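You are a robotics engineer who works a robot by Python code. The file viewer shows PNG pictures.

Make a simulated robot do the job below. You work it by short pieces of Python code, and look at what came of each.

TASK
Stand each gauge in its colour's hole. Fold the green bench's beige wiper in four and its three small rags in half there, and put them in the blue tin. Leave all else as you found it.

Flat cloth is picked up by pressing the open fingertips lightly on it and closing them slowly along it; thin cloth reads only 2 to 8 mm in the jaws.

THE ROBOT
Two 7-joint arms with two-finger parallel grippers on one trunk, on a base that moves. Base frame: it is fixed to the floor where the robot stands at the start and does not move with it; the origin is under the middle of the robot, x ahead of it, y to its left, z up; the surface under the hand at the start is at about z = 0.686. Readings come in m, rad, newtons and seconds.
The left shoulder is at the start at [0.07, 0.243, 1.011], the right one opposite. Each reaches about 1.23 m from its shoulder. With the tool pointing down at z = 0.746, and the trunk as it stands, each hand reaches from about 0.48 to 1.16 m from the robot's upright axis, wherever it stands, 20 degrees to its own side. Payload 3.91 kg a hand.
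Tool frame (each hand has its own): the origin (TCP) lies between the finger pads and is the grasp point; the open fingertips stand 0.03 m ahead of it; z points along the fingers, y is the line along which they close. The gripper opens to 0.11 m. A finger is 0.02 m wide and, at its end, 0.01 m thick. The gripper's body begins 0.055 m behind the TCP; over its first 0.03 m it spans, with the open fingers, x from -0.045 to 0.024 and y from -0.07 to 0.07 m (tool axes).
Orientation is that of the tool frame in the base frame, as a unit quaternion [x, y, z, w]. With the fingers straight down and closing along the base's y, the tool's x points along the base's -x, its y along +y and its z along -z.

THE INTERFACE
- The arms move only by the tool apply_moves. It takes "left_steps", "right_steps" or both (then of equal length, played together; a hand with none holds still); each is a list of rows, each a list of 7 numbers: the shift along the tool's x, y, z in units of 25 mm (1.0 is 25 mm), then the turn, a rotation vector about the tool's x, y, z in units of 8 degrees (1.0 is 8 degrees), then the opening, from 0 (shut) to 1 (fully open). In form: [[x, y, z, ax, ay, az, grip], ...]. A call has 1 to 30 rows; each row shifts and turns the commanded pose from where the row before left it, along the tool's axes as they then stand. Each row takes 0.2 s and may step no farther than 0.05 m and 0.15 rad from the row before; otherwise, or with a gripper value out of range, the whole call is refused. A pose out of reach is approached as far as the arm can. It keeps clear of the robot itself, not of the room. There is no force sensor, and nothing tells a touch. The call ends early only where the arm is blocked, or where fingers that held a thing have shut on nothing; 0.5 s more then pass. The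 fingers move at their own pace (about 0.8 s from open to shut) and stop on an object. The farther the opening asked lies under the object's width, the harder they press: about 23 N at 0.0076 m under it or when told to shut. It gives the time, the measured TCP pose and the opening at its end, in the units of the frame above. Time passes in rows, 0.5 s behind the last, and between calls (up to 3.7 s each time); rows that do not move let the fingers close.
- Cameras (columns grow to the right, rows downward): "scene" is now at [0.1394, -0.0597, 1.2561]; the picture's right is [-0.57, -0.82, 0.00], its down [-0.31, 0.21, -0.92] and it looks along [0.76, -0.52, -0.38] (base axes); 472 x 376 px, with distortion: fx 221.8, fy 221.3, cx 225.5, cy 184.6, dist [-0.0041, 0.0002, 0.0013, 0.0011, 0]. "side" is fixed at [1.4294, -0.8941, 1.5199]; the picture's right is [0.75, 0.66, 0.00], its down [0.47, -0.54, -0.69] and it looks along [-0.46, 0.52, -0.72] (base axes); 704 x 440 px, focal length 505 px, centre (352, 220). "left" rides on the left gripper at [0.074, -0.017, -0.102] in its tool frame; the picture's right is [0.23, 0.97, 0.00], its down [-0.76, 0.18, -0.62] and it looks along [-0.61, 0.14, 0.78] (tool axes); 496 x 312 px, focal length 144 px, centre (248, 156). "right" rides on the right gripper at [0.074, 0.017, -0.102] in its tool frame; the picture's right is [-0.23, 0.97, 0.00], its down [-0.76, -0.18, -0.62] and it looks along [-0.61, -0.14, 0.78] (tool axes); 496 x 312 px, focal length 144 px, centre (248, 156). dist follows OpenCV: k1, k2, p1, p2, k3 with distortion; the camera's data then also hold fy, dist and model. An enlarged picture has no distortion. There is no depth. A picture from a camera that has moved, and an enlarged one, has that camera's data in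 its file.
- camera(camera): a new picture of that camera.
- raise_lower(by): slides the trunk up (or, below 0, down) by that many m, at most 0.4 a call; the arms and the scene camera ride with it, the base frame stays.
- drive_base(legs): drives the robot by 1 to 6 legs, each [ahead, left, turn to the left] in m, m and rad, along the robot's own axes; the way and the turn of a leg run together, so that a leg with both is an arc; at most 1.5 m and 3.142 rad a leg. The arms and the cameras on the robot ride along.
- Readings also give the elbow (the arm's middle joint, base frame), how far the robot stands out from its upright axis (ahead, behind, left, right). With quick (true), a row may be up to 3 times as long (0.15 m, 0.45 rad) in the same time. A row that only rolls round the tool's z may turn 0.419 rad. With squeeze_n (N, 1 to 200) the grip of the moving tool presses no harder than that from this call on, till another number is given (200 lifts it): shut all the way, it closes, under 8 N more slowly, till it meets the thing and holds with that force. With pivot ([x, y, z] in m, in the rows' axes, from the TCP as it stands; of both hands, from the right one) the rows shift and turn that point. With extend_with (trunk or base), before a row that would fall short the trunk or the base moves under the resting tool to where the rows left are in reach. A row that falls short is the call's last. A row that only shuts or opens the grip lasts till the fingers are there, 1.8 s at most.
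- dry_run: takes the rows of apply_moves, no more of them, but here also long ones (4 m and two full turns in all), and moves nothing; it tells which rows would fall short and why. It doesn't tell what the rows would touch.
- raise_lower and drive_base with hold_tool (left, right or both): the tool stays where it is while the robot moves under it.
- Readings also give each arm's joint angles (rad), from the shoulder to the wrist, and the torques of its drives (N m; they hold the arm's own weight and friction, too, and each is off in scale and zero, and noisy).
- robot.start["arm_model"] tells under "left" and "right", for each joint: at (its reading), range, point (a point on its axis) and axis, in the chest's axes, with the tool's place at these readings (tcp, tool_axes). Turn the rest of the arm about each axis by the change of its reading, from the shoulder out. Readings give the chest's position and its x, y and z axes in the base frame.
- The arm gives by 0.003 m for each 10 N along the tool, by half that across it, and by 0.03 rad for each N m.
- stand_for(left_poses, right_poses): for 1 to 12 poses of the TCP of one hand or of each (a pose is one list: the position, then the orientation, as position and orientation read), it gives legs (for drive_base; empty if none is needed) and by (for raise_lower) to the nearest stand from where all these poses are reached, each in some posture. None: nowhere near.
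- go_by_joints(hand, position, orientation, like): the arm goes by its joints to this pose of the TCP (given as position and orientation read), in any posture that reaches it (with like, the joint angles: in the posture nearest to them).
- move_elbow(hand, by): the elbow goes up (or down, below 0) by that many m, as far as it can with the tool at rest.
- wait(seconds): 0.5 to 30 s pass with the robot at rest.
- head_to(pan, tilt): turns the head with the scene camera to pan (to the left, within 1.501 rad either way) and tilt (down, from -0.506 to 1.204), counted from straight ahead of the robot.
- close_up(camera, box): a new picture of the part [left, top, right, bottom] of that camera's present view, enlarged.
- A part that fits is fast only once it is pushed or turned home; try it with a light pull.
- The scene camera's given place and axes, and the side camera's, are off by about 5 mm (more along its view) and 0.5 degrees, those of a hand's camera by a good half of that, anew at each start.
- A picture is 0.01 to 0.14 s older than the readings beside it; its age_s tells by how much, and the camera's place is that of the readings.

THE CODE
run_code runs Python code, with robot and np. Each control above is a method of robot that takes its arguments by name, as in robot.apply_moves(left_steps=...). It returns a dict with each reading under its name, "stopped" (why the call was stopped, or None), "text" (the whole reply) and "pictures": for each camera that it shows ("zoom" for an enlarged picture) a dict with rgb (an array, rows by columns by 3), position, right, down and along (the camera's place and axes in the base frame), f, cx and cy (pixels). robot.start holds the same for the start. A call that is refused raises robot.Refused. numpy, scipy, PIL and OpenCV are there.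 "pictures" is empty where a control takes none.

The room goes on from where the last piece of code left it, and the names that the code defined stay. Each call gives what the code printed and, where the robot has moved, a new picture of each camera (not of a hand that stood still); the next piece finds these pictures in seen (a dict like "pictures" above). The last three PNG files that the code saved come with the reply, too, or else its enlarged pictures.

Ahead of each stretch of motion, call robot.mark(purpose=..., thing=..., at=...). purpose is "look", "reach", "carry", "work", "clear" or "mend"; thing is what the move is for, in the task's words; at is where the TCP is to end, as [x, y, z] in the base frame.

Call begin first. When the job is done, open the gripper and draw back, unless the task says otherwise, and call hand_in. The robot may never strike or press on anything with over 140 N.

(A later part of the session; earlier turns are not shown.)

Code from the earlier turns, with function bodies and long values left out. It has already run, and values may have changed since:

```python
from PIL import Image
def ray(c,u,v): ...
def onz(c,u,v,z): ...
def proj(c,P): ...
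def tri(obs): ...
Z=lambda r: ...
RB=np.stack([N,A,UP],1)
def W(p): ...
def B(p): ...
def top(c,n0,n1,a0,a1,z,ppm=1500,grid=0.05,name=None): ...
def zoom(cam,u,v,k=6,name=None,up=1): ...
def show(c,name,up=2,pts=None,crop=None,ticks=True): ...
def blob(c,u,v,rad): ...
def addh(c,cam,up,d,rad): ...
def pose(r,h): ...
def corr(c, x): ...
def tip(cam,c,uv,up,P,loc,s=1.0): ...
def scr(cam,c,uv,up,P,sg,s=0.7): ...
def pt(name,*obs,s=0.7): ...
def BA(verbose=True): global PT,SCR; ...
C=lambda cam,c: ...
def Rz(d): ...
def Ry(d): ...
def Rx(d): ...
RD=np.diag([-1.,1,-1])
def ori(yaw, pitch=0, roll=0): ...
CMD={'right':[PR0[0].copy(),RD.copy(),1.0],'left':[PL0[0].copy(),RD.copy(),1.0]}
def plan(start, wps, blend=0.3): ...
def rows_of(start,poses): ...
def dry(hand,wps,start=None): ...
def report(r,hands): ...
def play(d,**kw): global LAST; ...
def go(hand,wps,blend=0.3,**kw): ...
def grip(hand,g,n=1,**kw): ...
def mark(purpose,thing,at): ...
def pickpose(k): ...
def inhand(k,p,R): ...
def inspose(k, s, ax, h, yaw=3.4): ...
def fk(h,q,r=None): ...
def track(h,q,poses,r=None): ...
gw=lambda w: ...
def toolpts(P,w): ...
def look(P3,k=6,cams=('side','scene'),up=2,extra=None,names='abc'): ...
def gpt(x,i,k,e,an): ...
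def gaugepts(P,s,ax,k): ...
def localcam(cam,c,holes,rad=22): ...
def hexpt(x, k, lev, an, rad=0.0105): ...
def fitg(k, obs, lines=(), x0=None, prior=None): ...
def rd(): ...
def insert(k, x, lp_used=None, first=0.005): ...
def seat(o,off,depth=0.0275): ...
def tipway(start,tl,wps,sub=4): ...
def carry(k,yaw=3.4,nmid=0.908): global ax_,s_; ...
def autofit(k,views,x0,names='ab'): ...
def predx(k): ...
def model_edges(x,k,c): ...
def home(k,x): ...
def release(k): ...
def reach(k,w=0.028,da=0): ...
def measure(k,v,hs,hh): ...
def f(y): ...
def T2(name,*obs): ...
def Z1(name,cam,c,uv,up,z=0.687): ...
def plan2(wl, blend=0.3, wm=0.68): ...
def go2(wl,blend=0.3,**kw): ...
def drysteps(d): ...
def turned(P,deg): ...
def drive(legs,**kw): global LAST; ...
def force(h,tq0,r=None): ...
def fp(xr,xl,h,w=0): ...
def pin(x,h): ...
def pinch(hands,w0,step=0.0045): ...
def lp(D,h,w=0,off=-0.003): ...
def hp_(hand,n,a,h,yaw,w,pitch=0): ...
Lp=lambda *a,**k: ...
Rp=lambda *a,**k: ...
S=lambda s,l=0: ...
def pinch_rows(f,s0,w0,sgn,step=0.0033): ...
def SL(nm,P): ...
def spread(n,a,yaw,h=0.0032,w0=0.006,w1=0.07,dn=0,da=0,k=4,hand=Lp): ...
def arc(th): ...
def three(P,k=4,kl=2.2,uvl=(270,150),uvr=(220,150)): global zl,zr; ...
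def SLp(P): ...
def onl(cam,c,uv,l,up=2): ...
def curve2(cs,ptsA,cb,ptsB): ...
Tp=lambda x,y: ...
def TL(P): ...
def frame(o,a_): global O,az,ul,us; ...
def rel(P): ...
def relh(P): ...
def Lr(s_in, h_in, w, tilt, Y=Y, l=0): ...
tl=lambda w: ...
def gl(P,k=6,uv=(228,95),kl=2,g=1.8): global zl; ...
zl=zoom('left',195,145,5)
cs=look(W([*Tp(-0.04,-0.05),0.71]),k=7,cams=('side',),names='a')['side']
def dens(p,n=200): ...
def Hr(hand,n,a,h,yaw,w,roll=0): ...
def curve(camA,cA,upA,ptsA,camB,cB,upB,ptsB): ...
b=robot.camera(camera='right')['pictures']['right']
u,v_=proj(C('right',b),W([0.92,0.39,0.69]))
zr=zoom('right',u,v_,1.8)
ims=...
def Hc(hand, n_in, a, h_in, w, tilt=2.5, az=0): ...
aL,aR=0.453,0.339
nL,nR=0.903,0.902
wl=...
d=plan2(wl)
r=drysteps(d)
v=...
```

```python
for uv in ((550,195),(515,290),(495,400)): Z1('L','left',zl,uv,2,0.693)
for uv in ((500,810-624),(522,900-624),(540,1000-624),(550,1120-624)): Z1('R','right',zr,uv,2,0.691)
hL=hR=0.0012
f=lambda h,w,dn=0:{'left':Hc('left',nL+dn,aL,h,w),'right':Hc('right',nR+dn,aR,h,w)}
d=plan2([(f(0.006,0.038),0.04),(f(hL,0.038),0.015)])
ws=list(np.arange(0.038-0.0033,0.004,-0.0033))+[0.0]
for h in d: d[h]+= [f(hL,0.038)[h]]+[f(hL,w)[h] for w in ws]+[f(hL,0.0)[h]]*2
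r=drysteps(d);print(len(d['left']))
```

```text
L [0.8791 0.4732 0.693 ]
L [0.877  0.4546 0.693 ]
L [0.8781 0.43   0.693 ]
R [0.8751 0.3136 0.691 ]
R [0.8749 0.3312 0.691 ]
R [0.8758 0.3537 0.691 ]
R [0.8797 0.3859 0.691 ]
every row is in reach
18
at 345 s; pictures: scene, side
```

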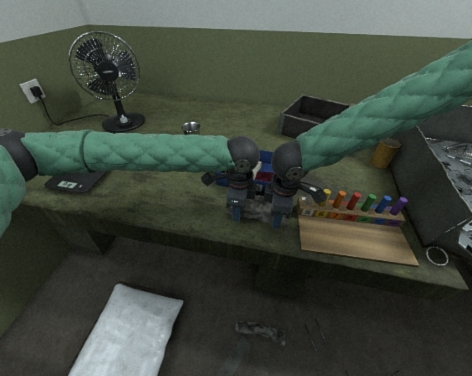

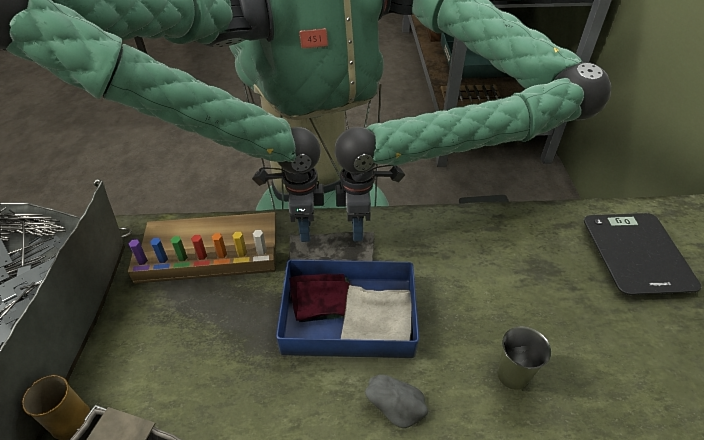

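```python
mark('reach','grey rag',d['left'][-1][0]);play(d)
v=three(W([0.90,0.396,0.70]),k=5,kl=3.5,uvl=(250,125),uvr=(245,125))
```

```text
left B [0.8982 0.4522 0.7181] err mm [-1.5028 -0.8292  3.0158] rot err deg [-0.0954 -0.1804  0.0476] w 0.0099 elbow [0.7215 0.9242 0.945 ] q [1.449, 0.346, -1.639, 2.004, 1.367, -1.504, -0.248]
right B [0.8978 0.3379 0.7176] err mm [-0.9123 -1.1223  0.7158] rot err deg [ 0.0989 -0.0119 -0.0544] w 0.0023 elbow [ 0.9034 -0.0564  1.223 ] q [-0.96, 2.396, 0.604, 2.334, 1.494, -0.909, 0.192]
t 349.0 stopped None chest [0.4737, 0.0252, 1.0105]
at 349 s; pictures: scene, right, left, side, a.png, b.png, c.png
```

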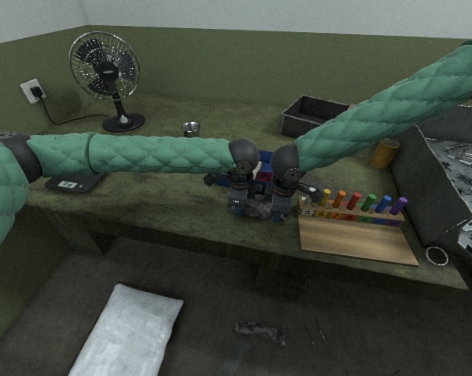

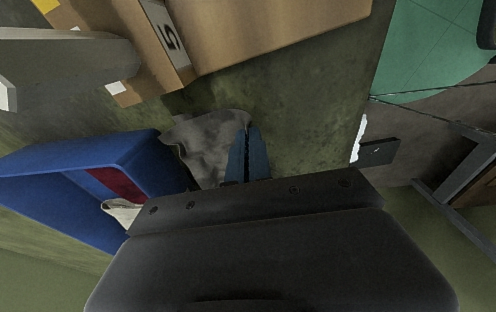

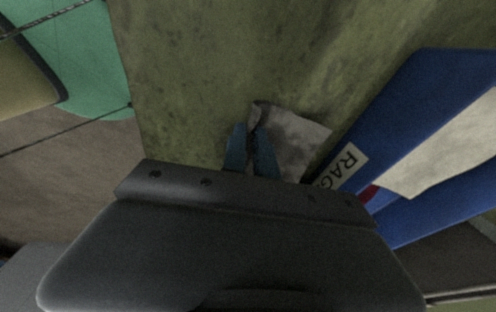

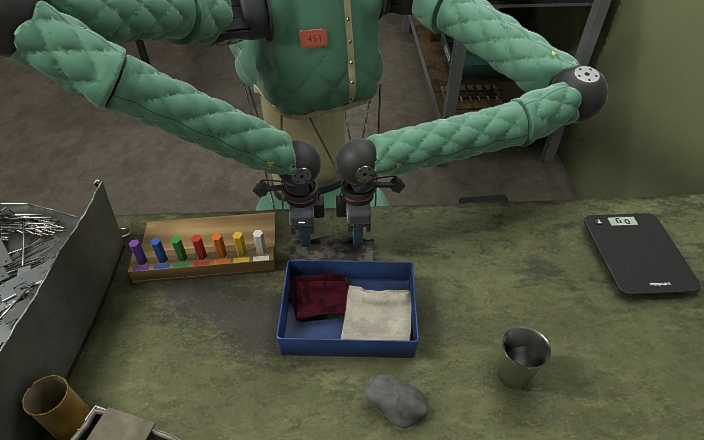

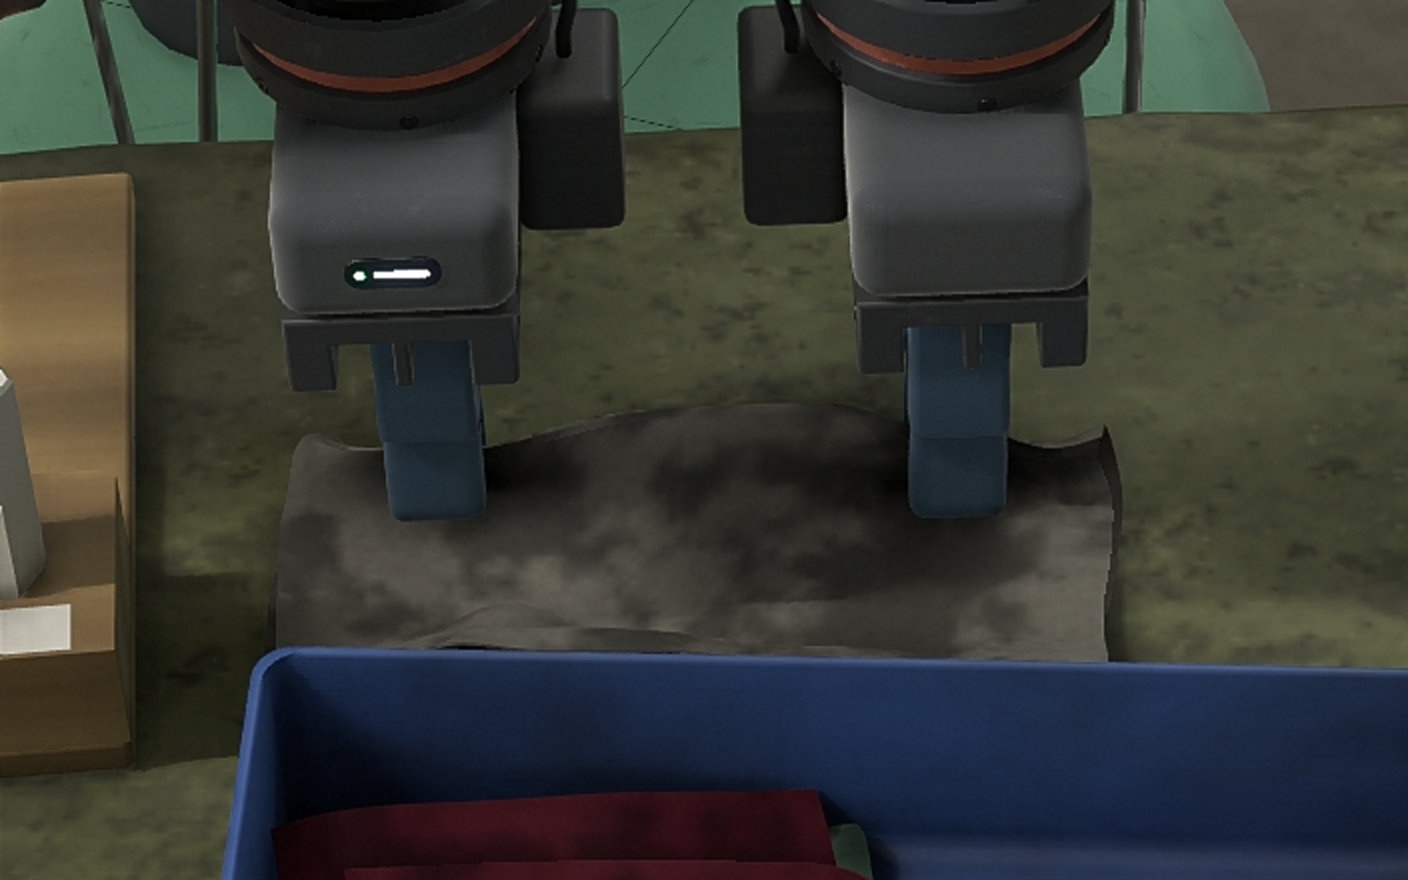

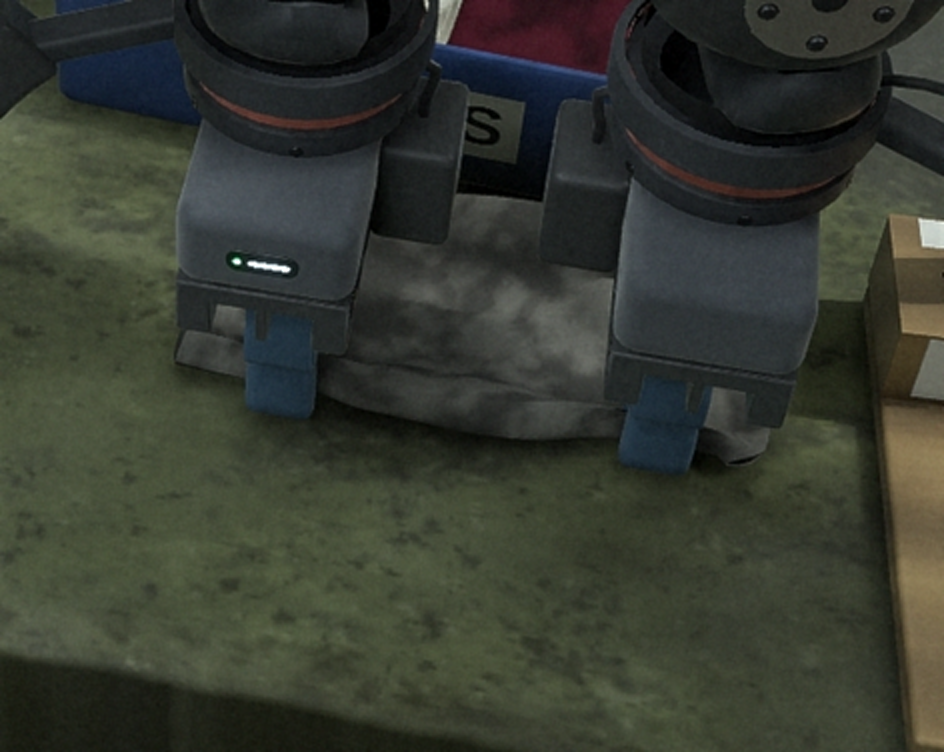

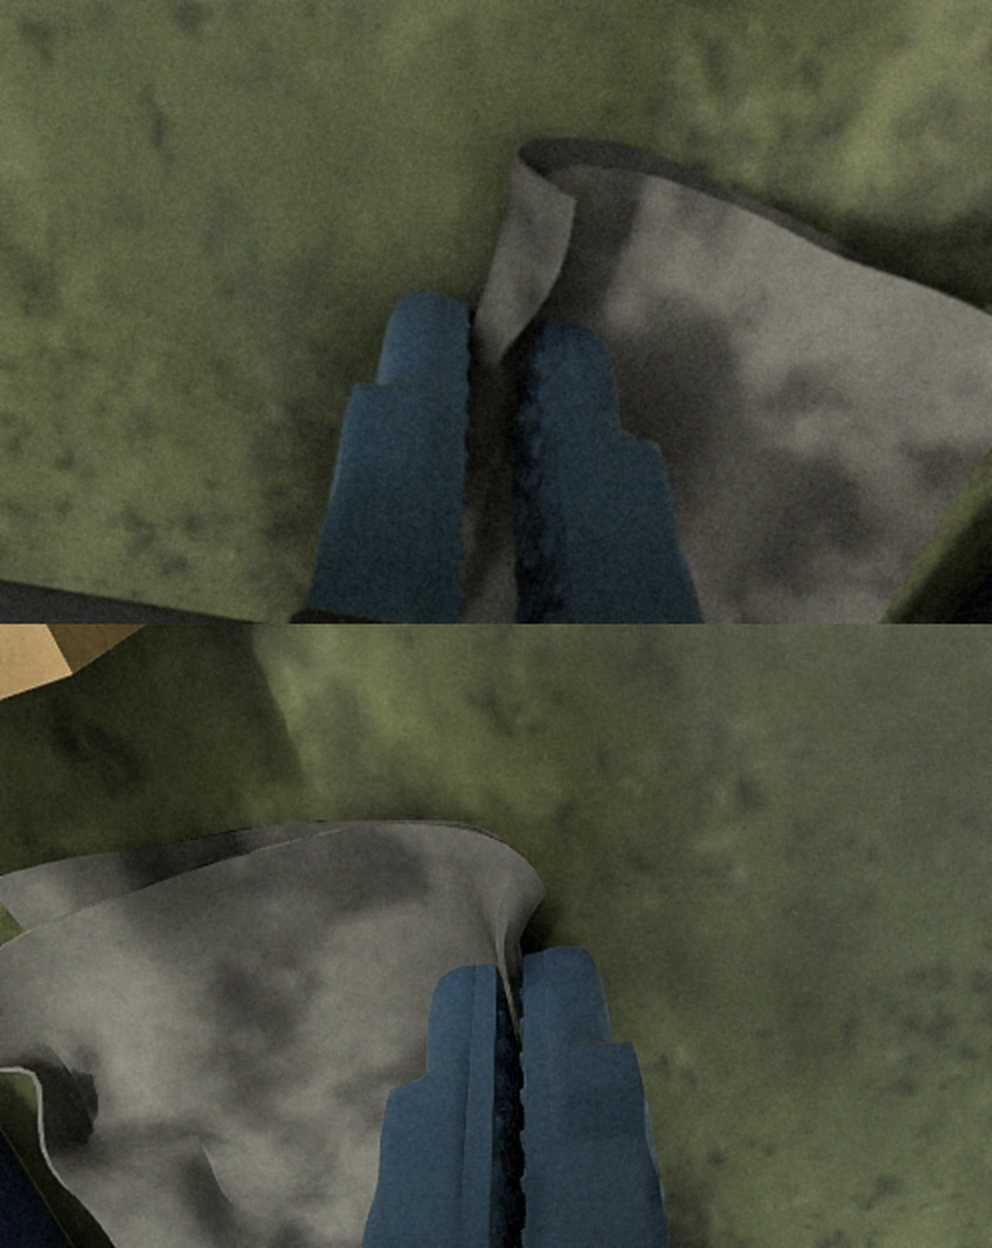

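```python
def G2(n,h,w=0.0,tilt=0,ac=0.396,az=0,half=0.057):
    dn=-np.sin(np.radians(az))*half;da=np.cos(np.radians(az))*half
    return {'left':Hc('left',n+dn+0.002,ac+da,h,w,tilt,az),'right':Hc('right',n-dn+0.002,ac-da,h,w,tilt,az)}
wl=[(G2(0.902,0.015,tilt=2.5),0.04),(G2(0.912,0.06,tilt=1.5),0.09),(G2(0.935,0.125,ac=0.400),0.10)]
d=plan2(wl);r=drysteps(d)
if 'every row' in r['text']:
    mark('carry','grey rag',d['left'][-1][0]);play(d)
    v=three(W([0.935,0.40,0.76]),k=4,kl=2.2,uvl=(250,135),uvr=(245,135))
```

```text
every row is in reach
left B [0.934  0.4562 0.8399] err mm [-0.9531 -0.8087  0.9   ] rot err deg [ 0.0204 -0.2553  0.1559] w 0.0086 elbow [0.7315 0.9173 1.01  ] q [1.564, 0.325, -1.515, 1.923, 1.571, -1.62, -0.318]
right B [0.9346 0.342  0.8408] err mm [-0.4448 -1.015   0.    ] rot err deg [ 0.1062 -0.0429  0.0497] w 0.0023 elbow [ 0.8567 -0.0989  1.267 ] q [-0.787, 2.332, 0.695, 2.264, 1.834, -1.07, -0.068]
t 351.2 stopped None chest [0.4742, 0.0245, 1.0106]
at 352 s; pictures: scene, right, left, side, a.png, b.png, c.png
```

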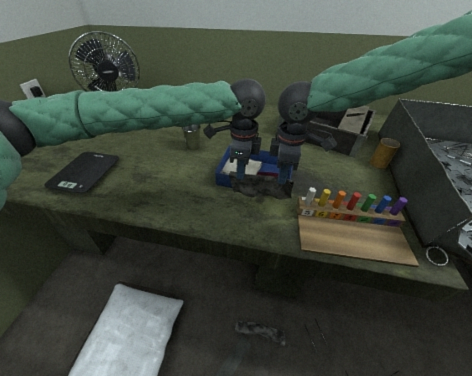

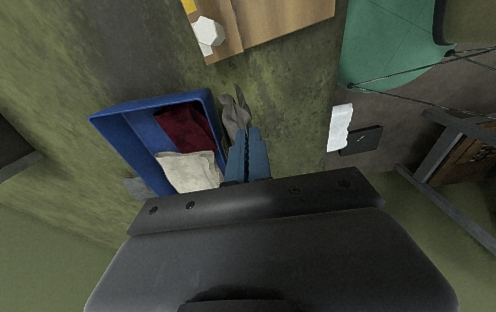

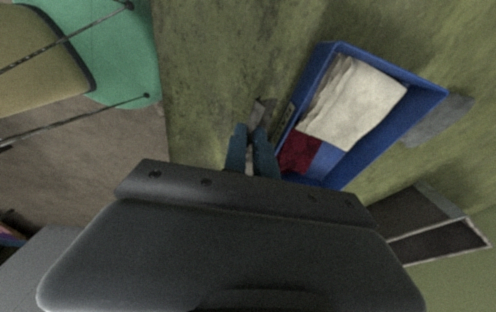

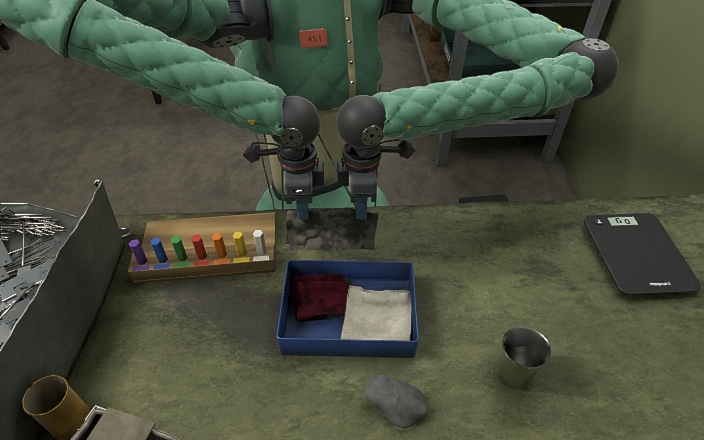

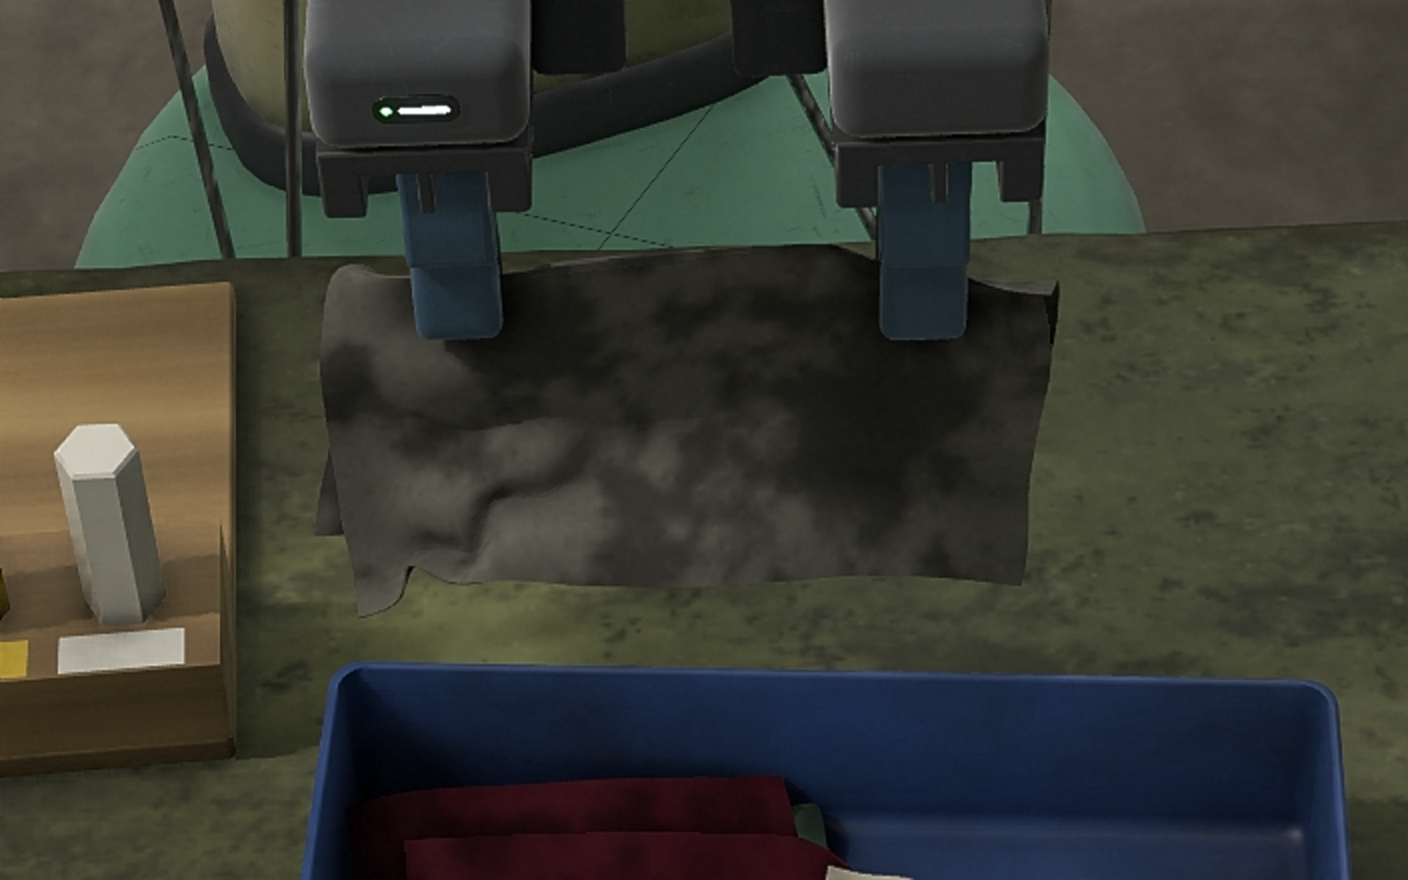

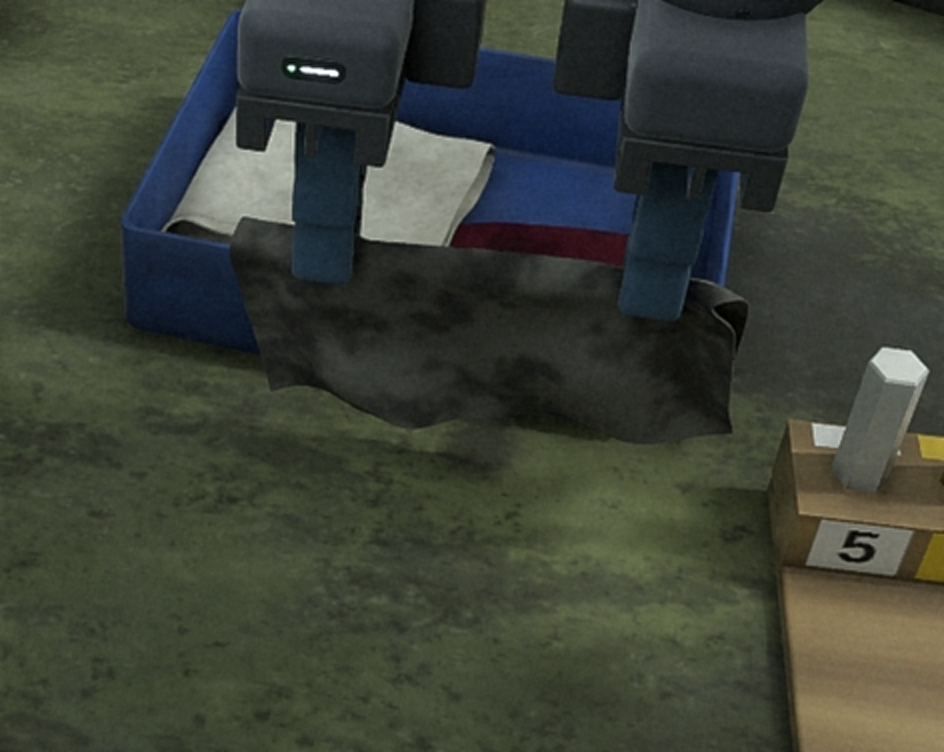

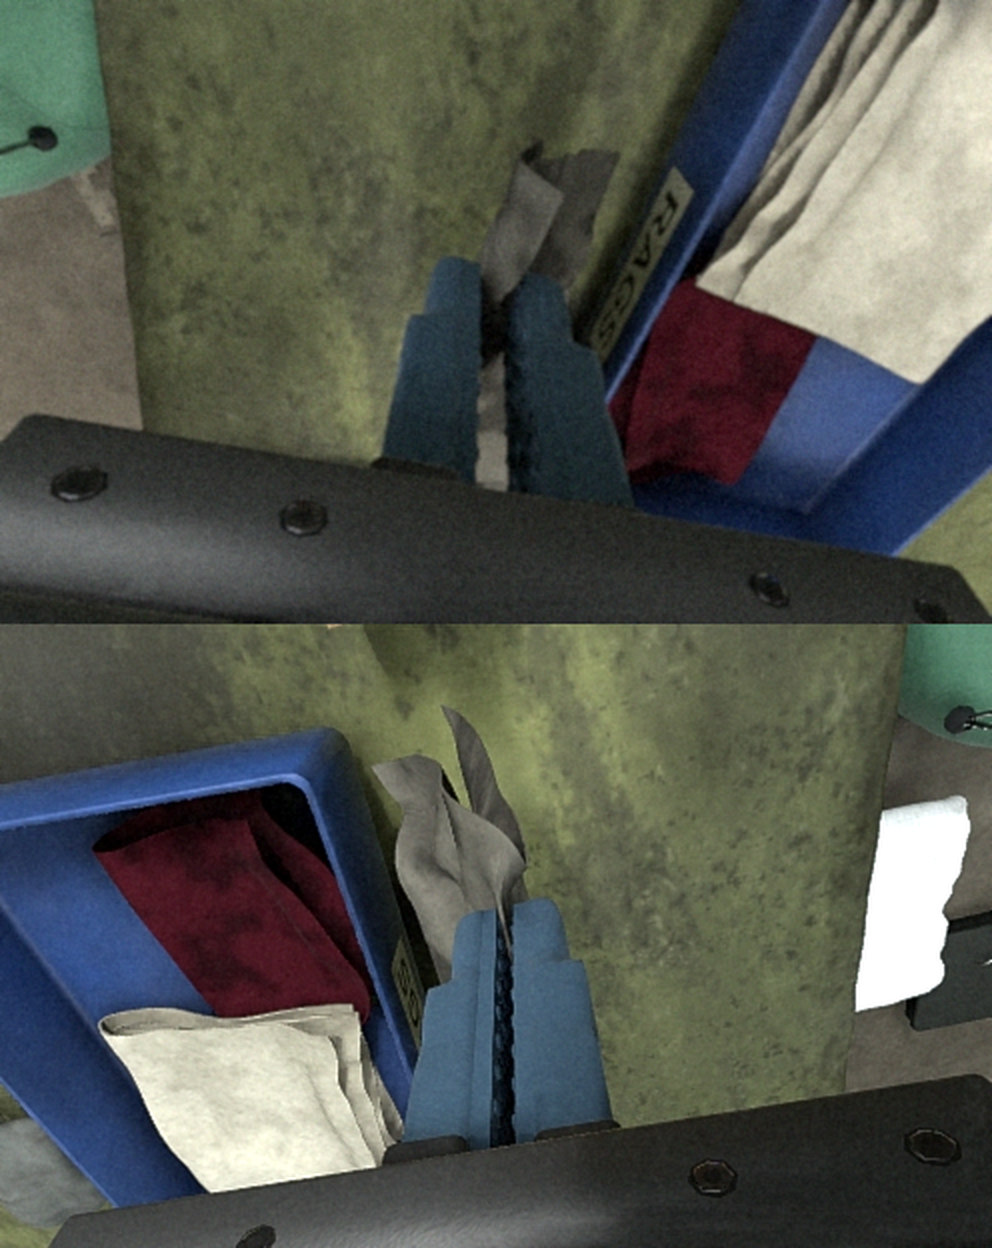

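```python
for nm,obs in [('top-right',[('side',v['side'],(360,616),2),('right',zr,(374,767-624),2)]),
 ('low-right',[('side',v['side'],(316,534),2),('right',zr,(443,705-624),2),('scene',v['scene'],(731,432),2)]),
 ('top-left',[('side',v['side'],(1022,584),2),('left',zl,(618,153),2)]),
 ('crease-left',[('side',v['side'],(1058,283),2),('scene',v['scene'],(243,219),2)])]:
    P=T2(nm,*obs);print('   rel hand n %.3f  h %.3f'%(P[0]-0.935,P[2]-0.686-0.125))
# lower edge in the scene picture, if it hangs at these offsets
for uv in ((272,390),(320,388),(410,427),(520,417),(630,442)):
    c=C('scene',v['scene']);p0=B(onz(c,uv[0]/2,uv[1]/2,0.72));p1=B(onz(c,uv[0]/2,uv[1]/2,0.76))
    print(uv,[(round(x,3),np.round((p0+(p1-p0)*(0.935+x-p0[0])/(p1[0]-p0[0]))[1:]-[0,0.811],3)) for x in (0,0.01,0.02)])
# wiper heights
for nm,obs in [('wiper crease right',[('right',zr,(100,1020-624),2),('left',zl,(920,381),2),('scene',v['scene'],(492,146),2)]),
               ('wiper near right',[('right',zr,(356,1006-624),2),('left',zl,(696,284),2)])]:
    P=T2(nm,*obs);print('   tin',TL(P),'h',round(P[2]-0.686,4))
```

```text
top-right [0.9716 0.3118 0.7392] 0.1
   rel hand n 0.037  h -0.072
low-right [0.9452 0.3    0.7412] 0.3
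   rel hand n 0.010  h -0.070
top-left [0.9698 0.4802 0.7404] 0.1
   rel hand n 0.035  h -0.071
crease-left [0.938  0.4887 0.8167] 0.6
   rel hand n 0.003  h 0.006
(272, 390) [(0, array([ 0.475, -0.075])), (0.01, array([ 0.476, -0.085])), (0.02, array([ 0.478, -0.095]))]
(320, 388) [(0, array([ 0.456, -0.07 ])), (0.01, array([ 0.457, -0.08 ])), (0.02, array([ 0.458, -0.09 ]))]
(410, 427) [(0, array([ 0.42 , -0.083])), (0.01, array([ 0.42 , -0.094])), (0.02, array([ 0.421, -0.104]))]
(520, 417) [(0, array([ 0.379, -0.069])), (0.01, array([ 0.379, -0.079])), (0.02, array([ 0.378, -0.089]))]
(630, 442) [(0, array([ 0.337, -0.073])), (0.01, array([ 0.336, -0.083])), (0.02, array([ 0.335, -0.093]))]
wiper crease right [1.1587 0.4049 0.7004] 2.5
   tin [ 0.0699 -0.015 ] h 0.0144
wiper near right [1.0329 0.4257 0.6975] 0.8
   tin [-0.0571 -0.003 ] h 0.0115
at 352 s; pictures: none, as the robot has not moved
```

```python
def GT(x,h,w=0.0,tilt=0,y=0.0135):
    n,a=Tp(x,y);return G2(n,h,w,tilt,ac=a,az=-4)
wl=[(G2(0.96,0.156,ac=0.408,az=-1),0.10),(GT(0.01,0.156),0.14),(GT(0.036,0.140),0.08),(GT(0.036,0.118,tilt=1),0.06),
    (GT(0.020,0.104,tilt=4),0.05),(GT(0.000,0.094,tilt=7),0.05),(GT(-0.018,0.079,tilt=10),0.05)]
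d=plan2(wl);r=drysteps(d)
if 'every row' in r['text']:
    mark('carry','grey rag',d['left'][-1][0]);play(d)
    v=three(W([1.09,0.43,0.73]),k=4,kl=2.2,uvl=(270,140),uvr=(225,140))
```

```text
every row is in reach
left B [1.0708 0.4956 0.7929] err mm [-0.9593 -1.1476  0.7031] rot err deg [-0.3561  0.0198  0.1119] w 0.0086 elbow [0.7388 0.9047 0.988 ] q [1.525, 0.3, -1.559, 1.676, 1.377, -1.466, -0.602]
right B [1.0626 0.3821 0.7939] err mm [-1.2084 -1.0057 -0.0969] rot err deg [ 0.0031 -0.0152  0.1434] w 0.0023 elbow [ 0.9007 -0.0218  1.259 ] q [-0.906, 2.473, 0.661, 2.026, 1.672, -0.962, -0.009]
t 356.4 stopped None chest [0.4752, 0.0246, 1.0106]
at 357 s; pictures: scene, right, left, side, a.png, b.png, c.png
```

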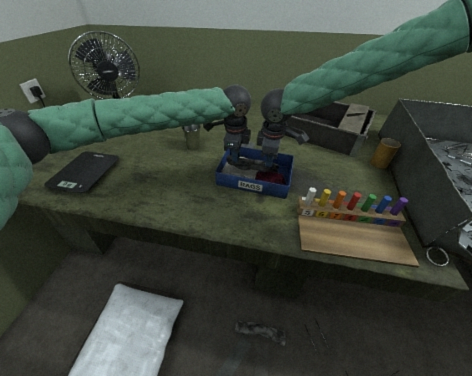

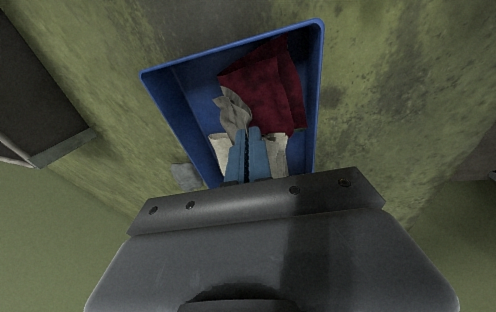

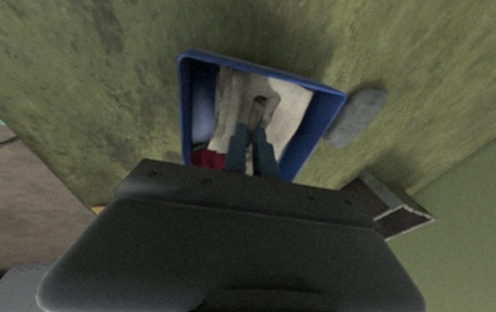

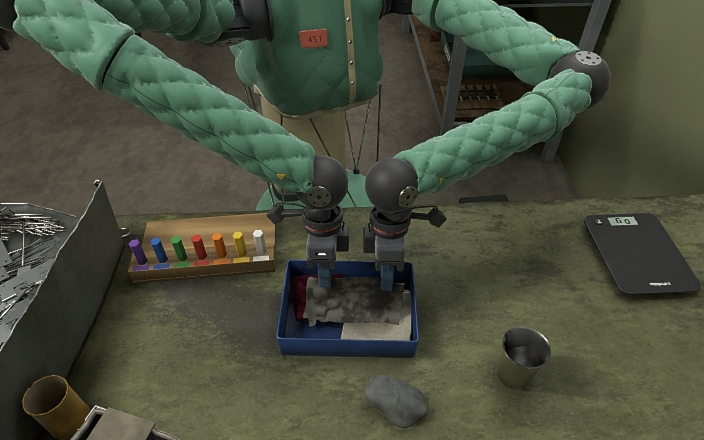

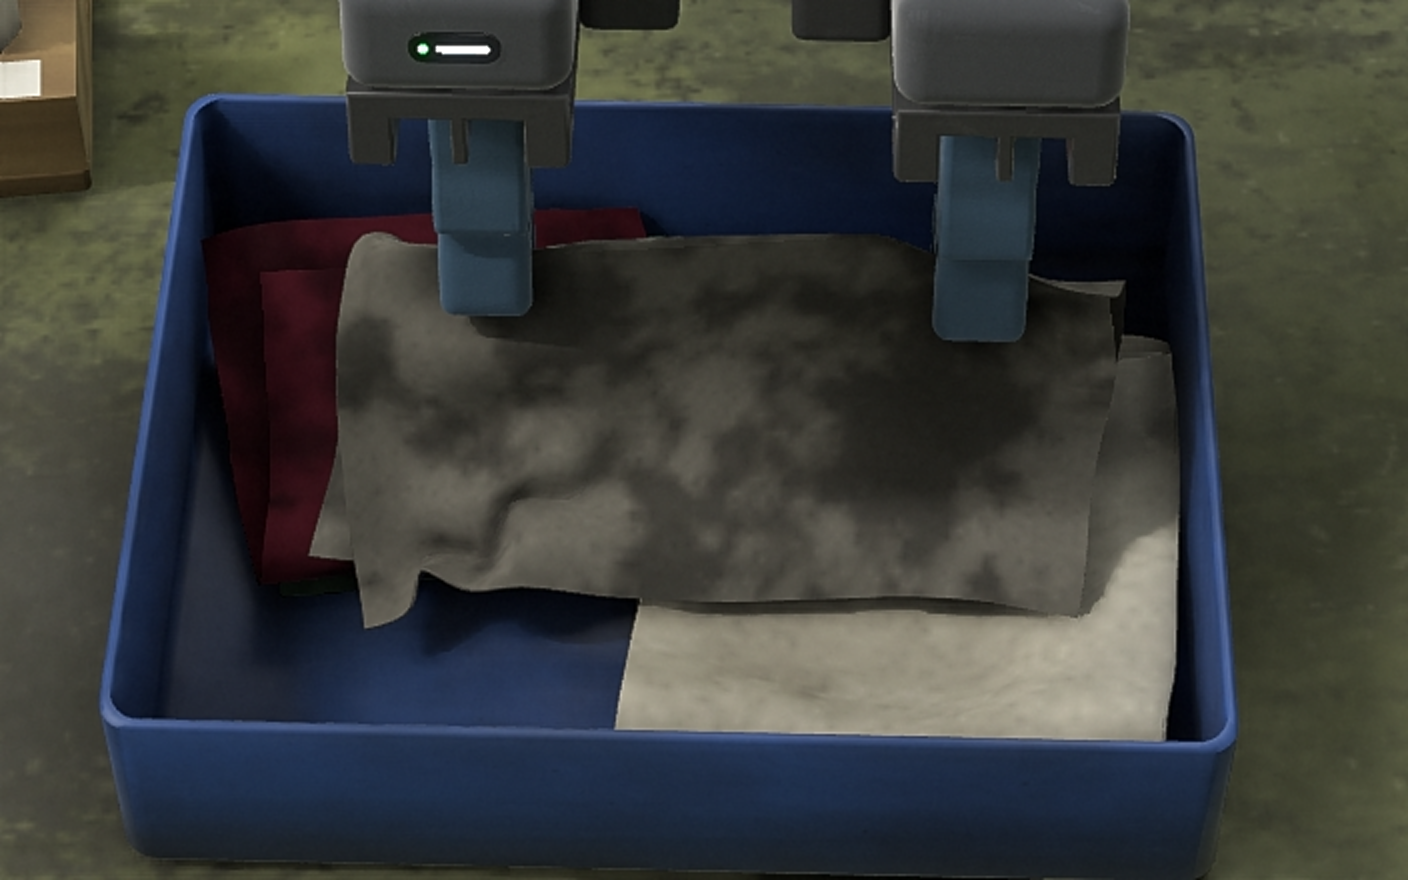

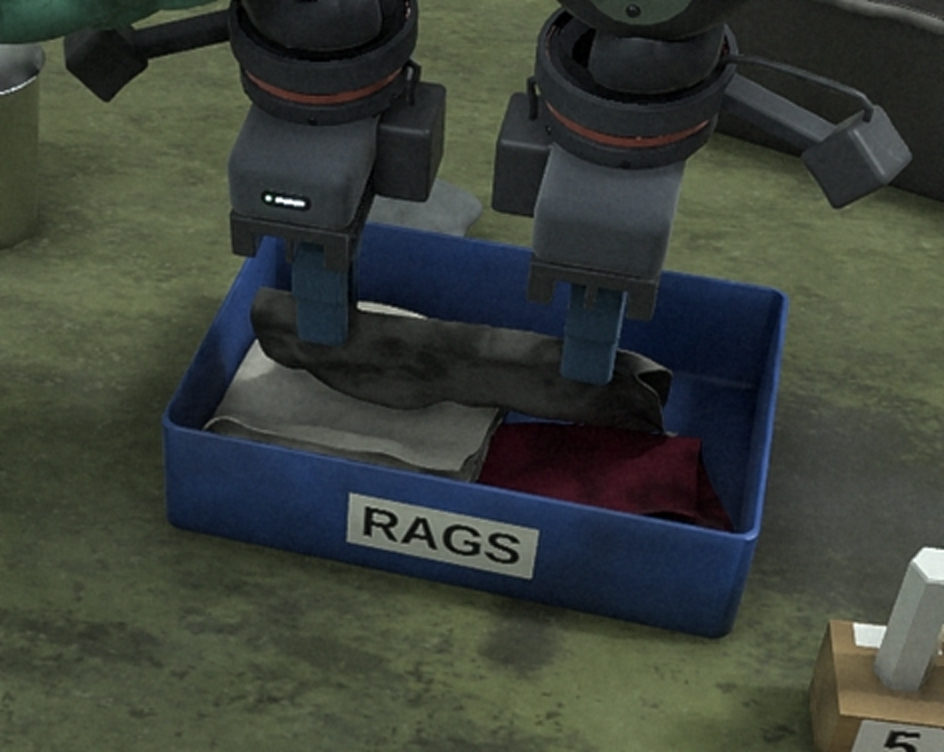

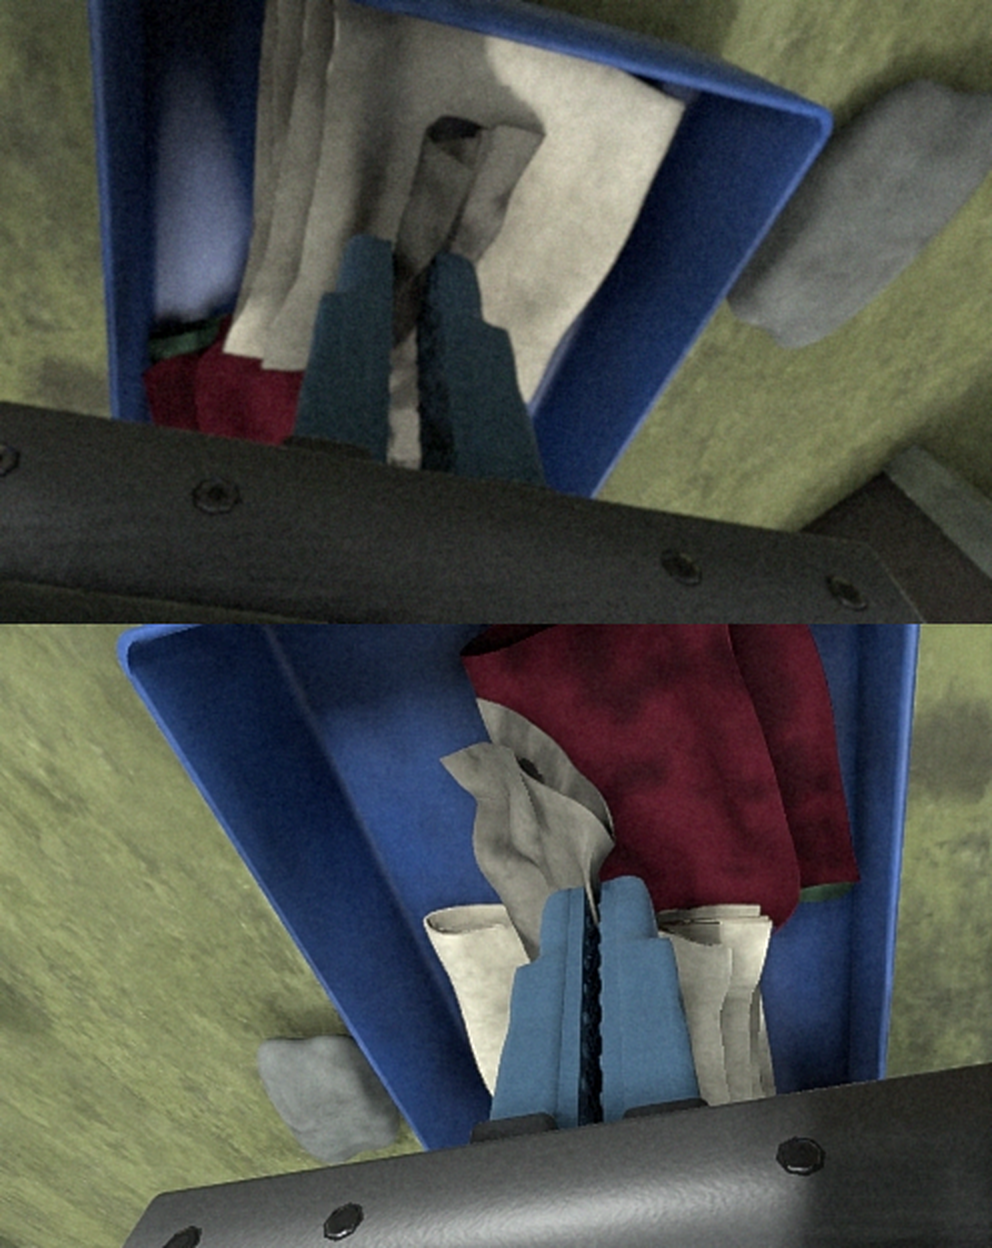

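```python
wl=[(GT(-0.032,0.062,tilt=13),0.05),(GT(-0.041,0.044,tilt=15),0.05),(GT(-0.044,0.030,tilt=15),0.04)]
d=plan2(wl);r=drysteps(d)
if 'every row' in r['text']:
    mark('carry','grey rag',d['left'][-1][0]);play(d)
    v=three(W([1.08,0.43,0.72]),k=4,kl=2.2,uvl=(280,130),uvr=(215,130))
```

```text
every row is in reach
left B [1.0424 0.4985 0.7433] err mm [-0.92   -0.3089  0.8399] rot err deg [0.1494 0.2692 0.1018] w 0.0086 elbow [0.7236 0.9249 0.963 ] q [1.482, 0.346, -1.609, 1.782, 1.241, -1.389, -0.518]
right B [1.035  0.3842 0.7443] err mm [-0.4498 -0.8616  0.0399] rot err deg [0.0972 0.1519 0.1357] w 0.0023 elbow [ 0.9168 -0.0151  1.23  ] q [-0.983, 2.473, 0.668, 2.107, 1.424, -0.953, 0.209]
t 358.6 stopped None chest [0.4753, 0.0247, 1.0101]
at 359 s; pictures: scene, right, left, side, a.png, b.png, c.png
```

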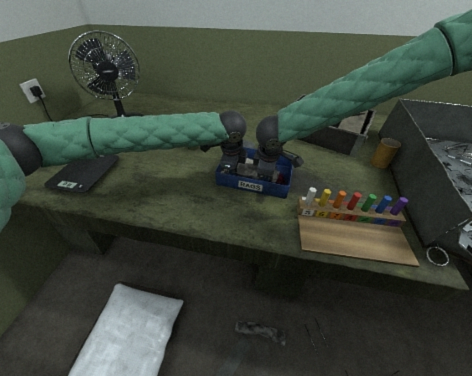

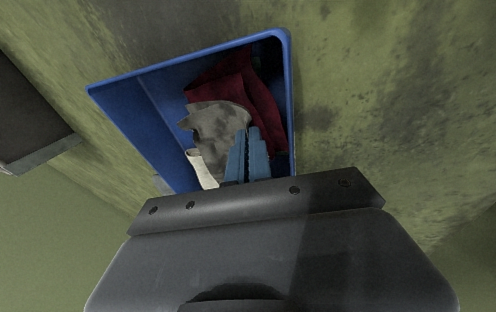

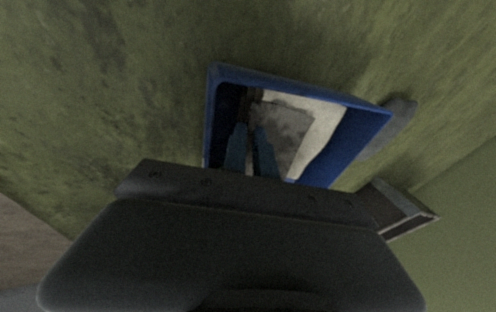

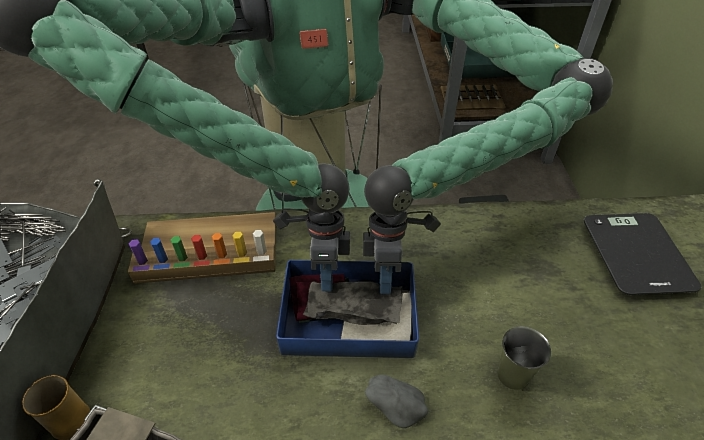

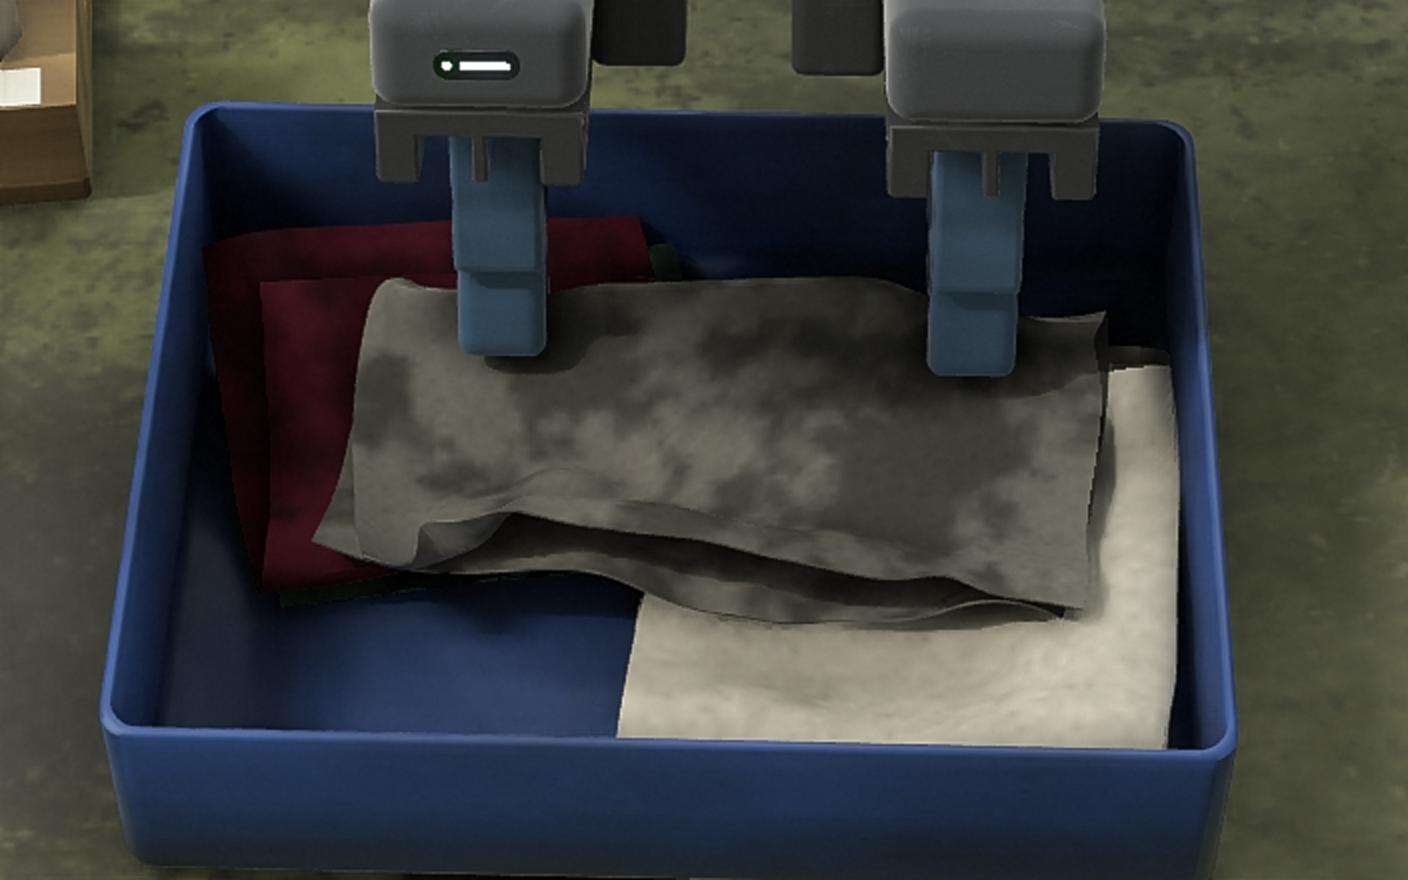

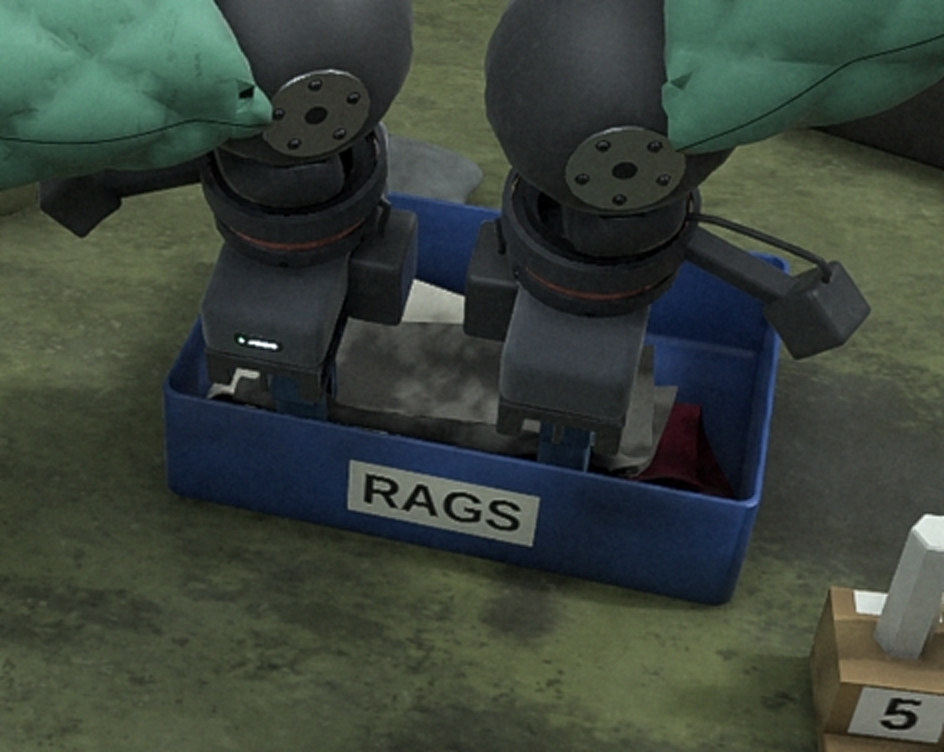

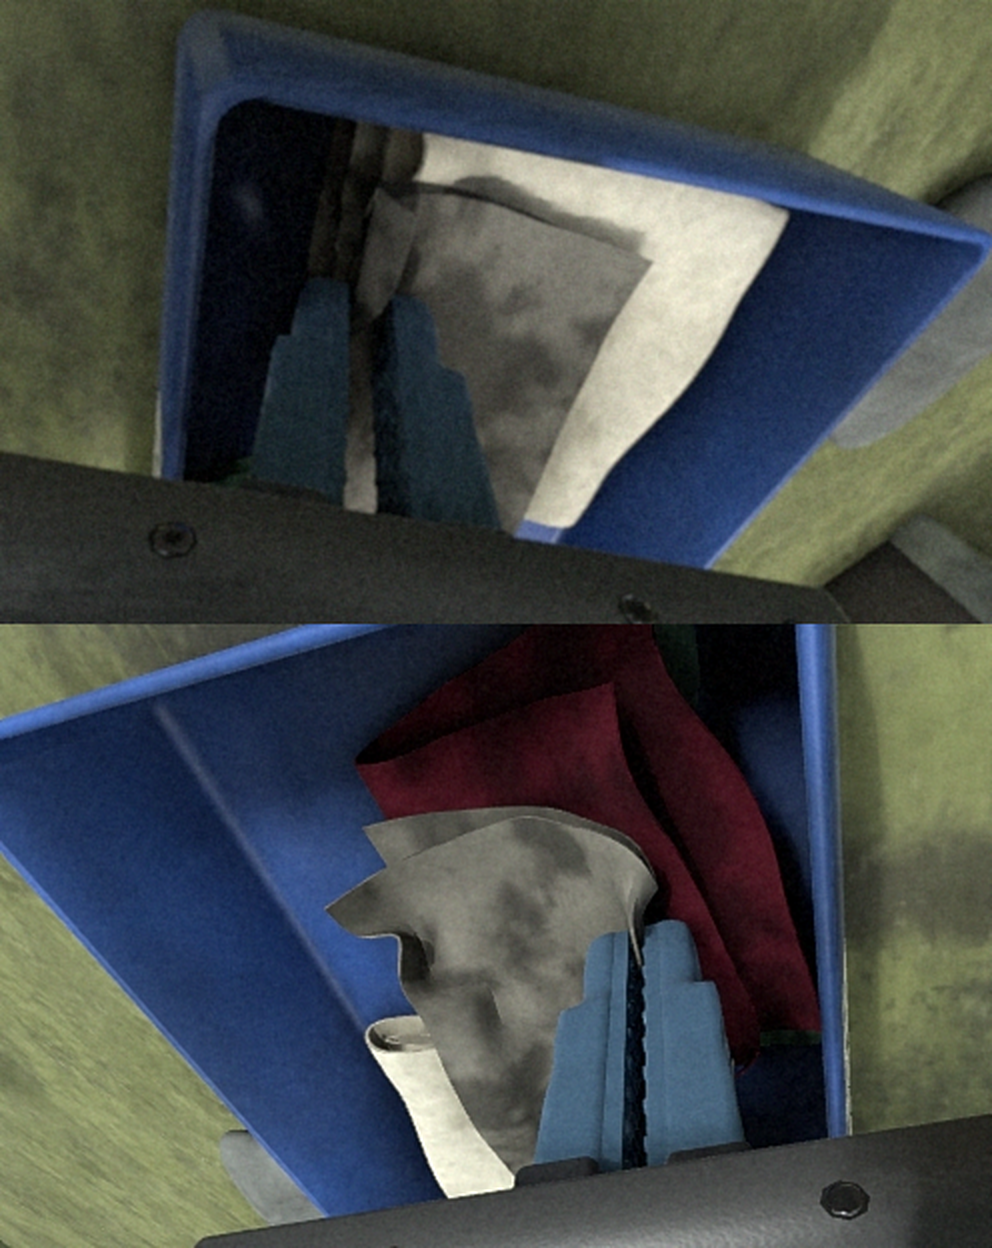

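```python
wl=[(GT(-0.040,0.031,w=0.014,tilt=15),0.01),(GT(-0.036,0.033,w=0.023,tilt=15),0.01),(GT(-0.038,0.055,w=0.024,tilt=13),0.04),(GT(-0.045,0.10,w=0.03,tilt=8),0.08)]
d=plan2(wl);r=drysteps(d)
if 'every row' in r['text']:
    mark('clear','grey rag',d['left'][-1][0]);play(d)
    v=three(W([1.08,0.43,0.72]),k=4,kl=2.2,uvl=(280,140),uvr=(215,140))
```

```text
every row is in reach
left B [1.0327 0.4991 0.8114] err mm [-0.3119 -0.421  -0.2204] rot err deg [-0.1178 -0.0074  0.0954] w 0.0306 elbow [0.7279 0.9222 1.001 ] q [1.552, 0.337, -1.553, 1.763, 1.428, -1.506, -0.557]
right B [1.0248 0.3847 0.813 ] err mm [-0.3353 -1.0531 -0.4204] rot err deg [-0.2615 -0.0686 -0.0222] w 0.0283 elbow [ 0.8947 -0.0424  1.252 ] q [-0.904, 2.428, 0.733, 2.094, 1.686, -1.038, 0.028]
t 361.2 stopped None chest [0.4752, 0.0245, 1.01]
at 361 s; pictures: scene, right, left, side, a.png, b.png, c.png
```

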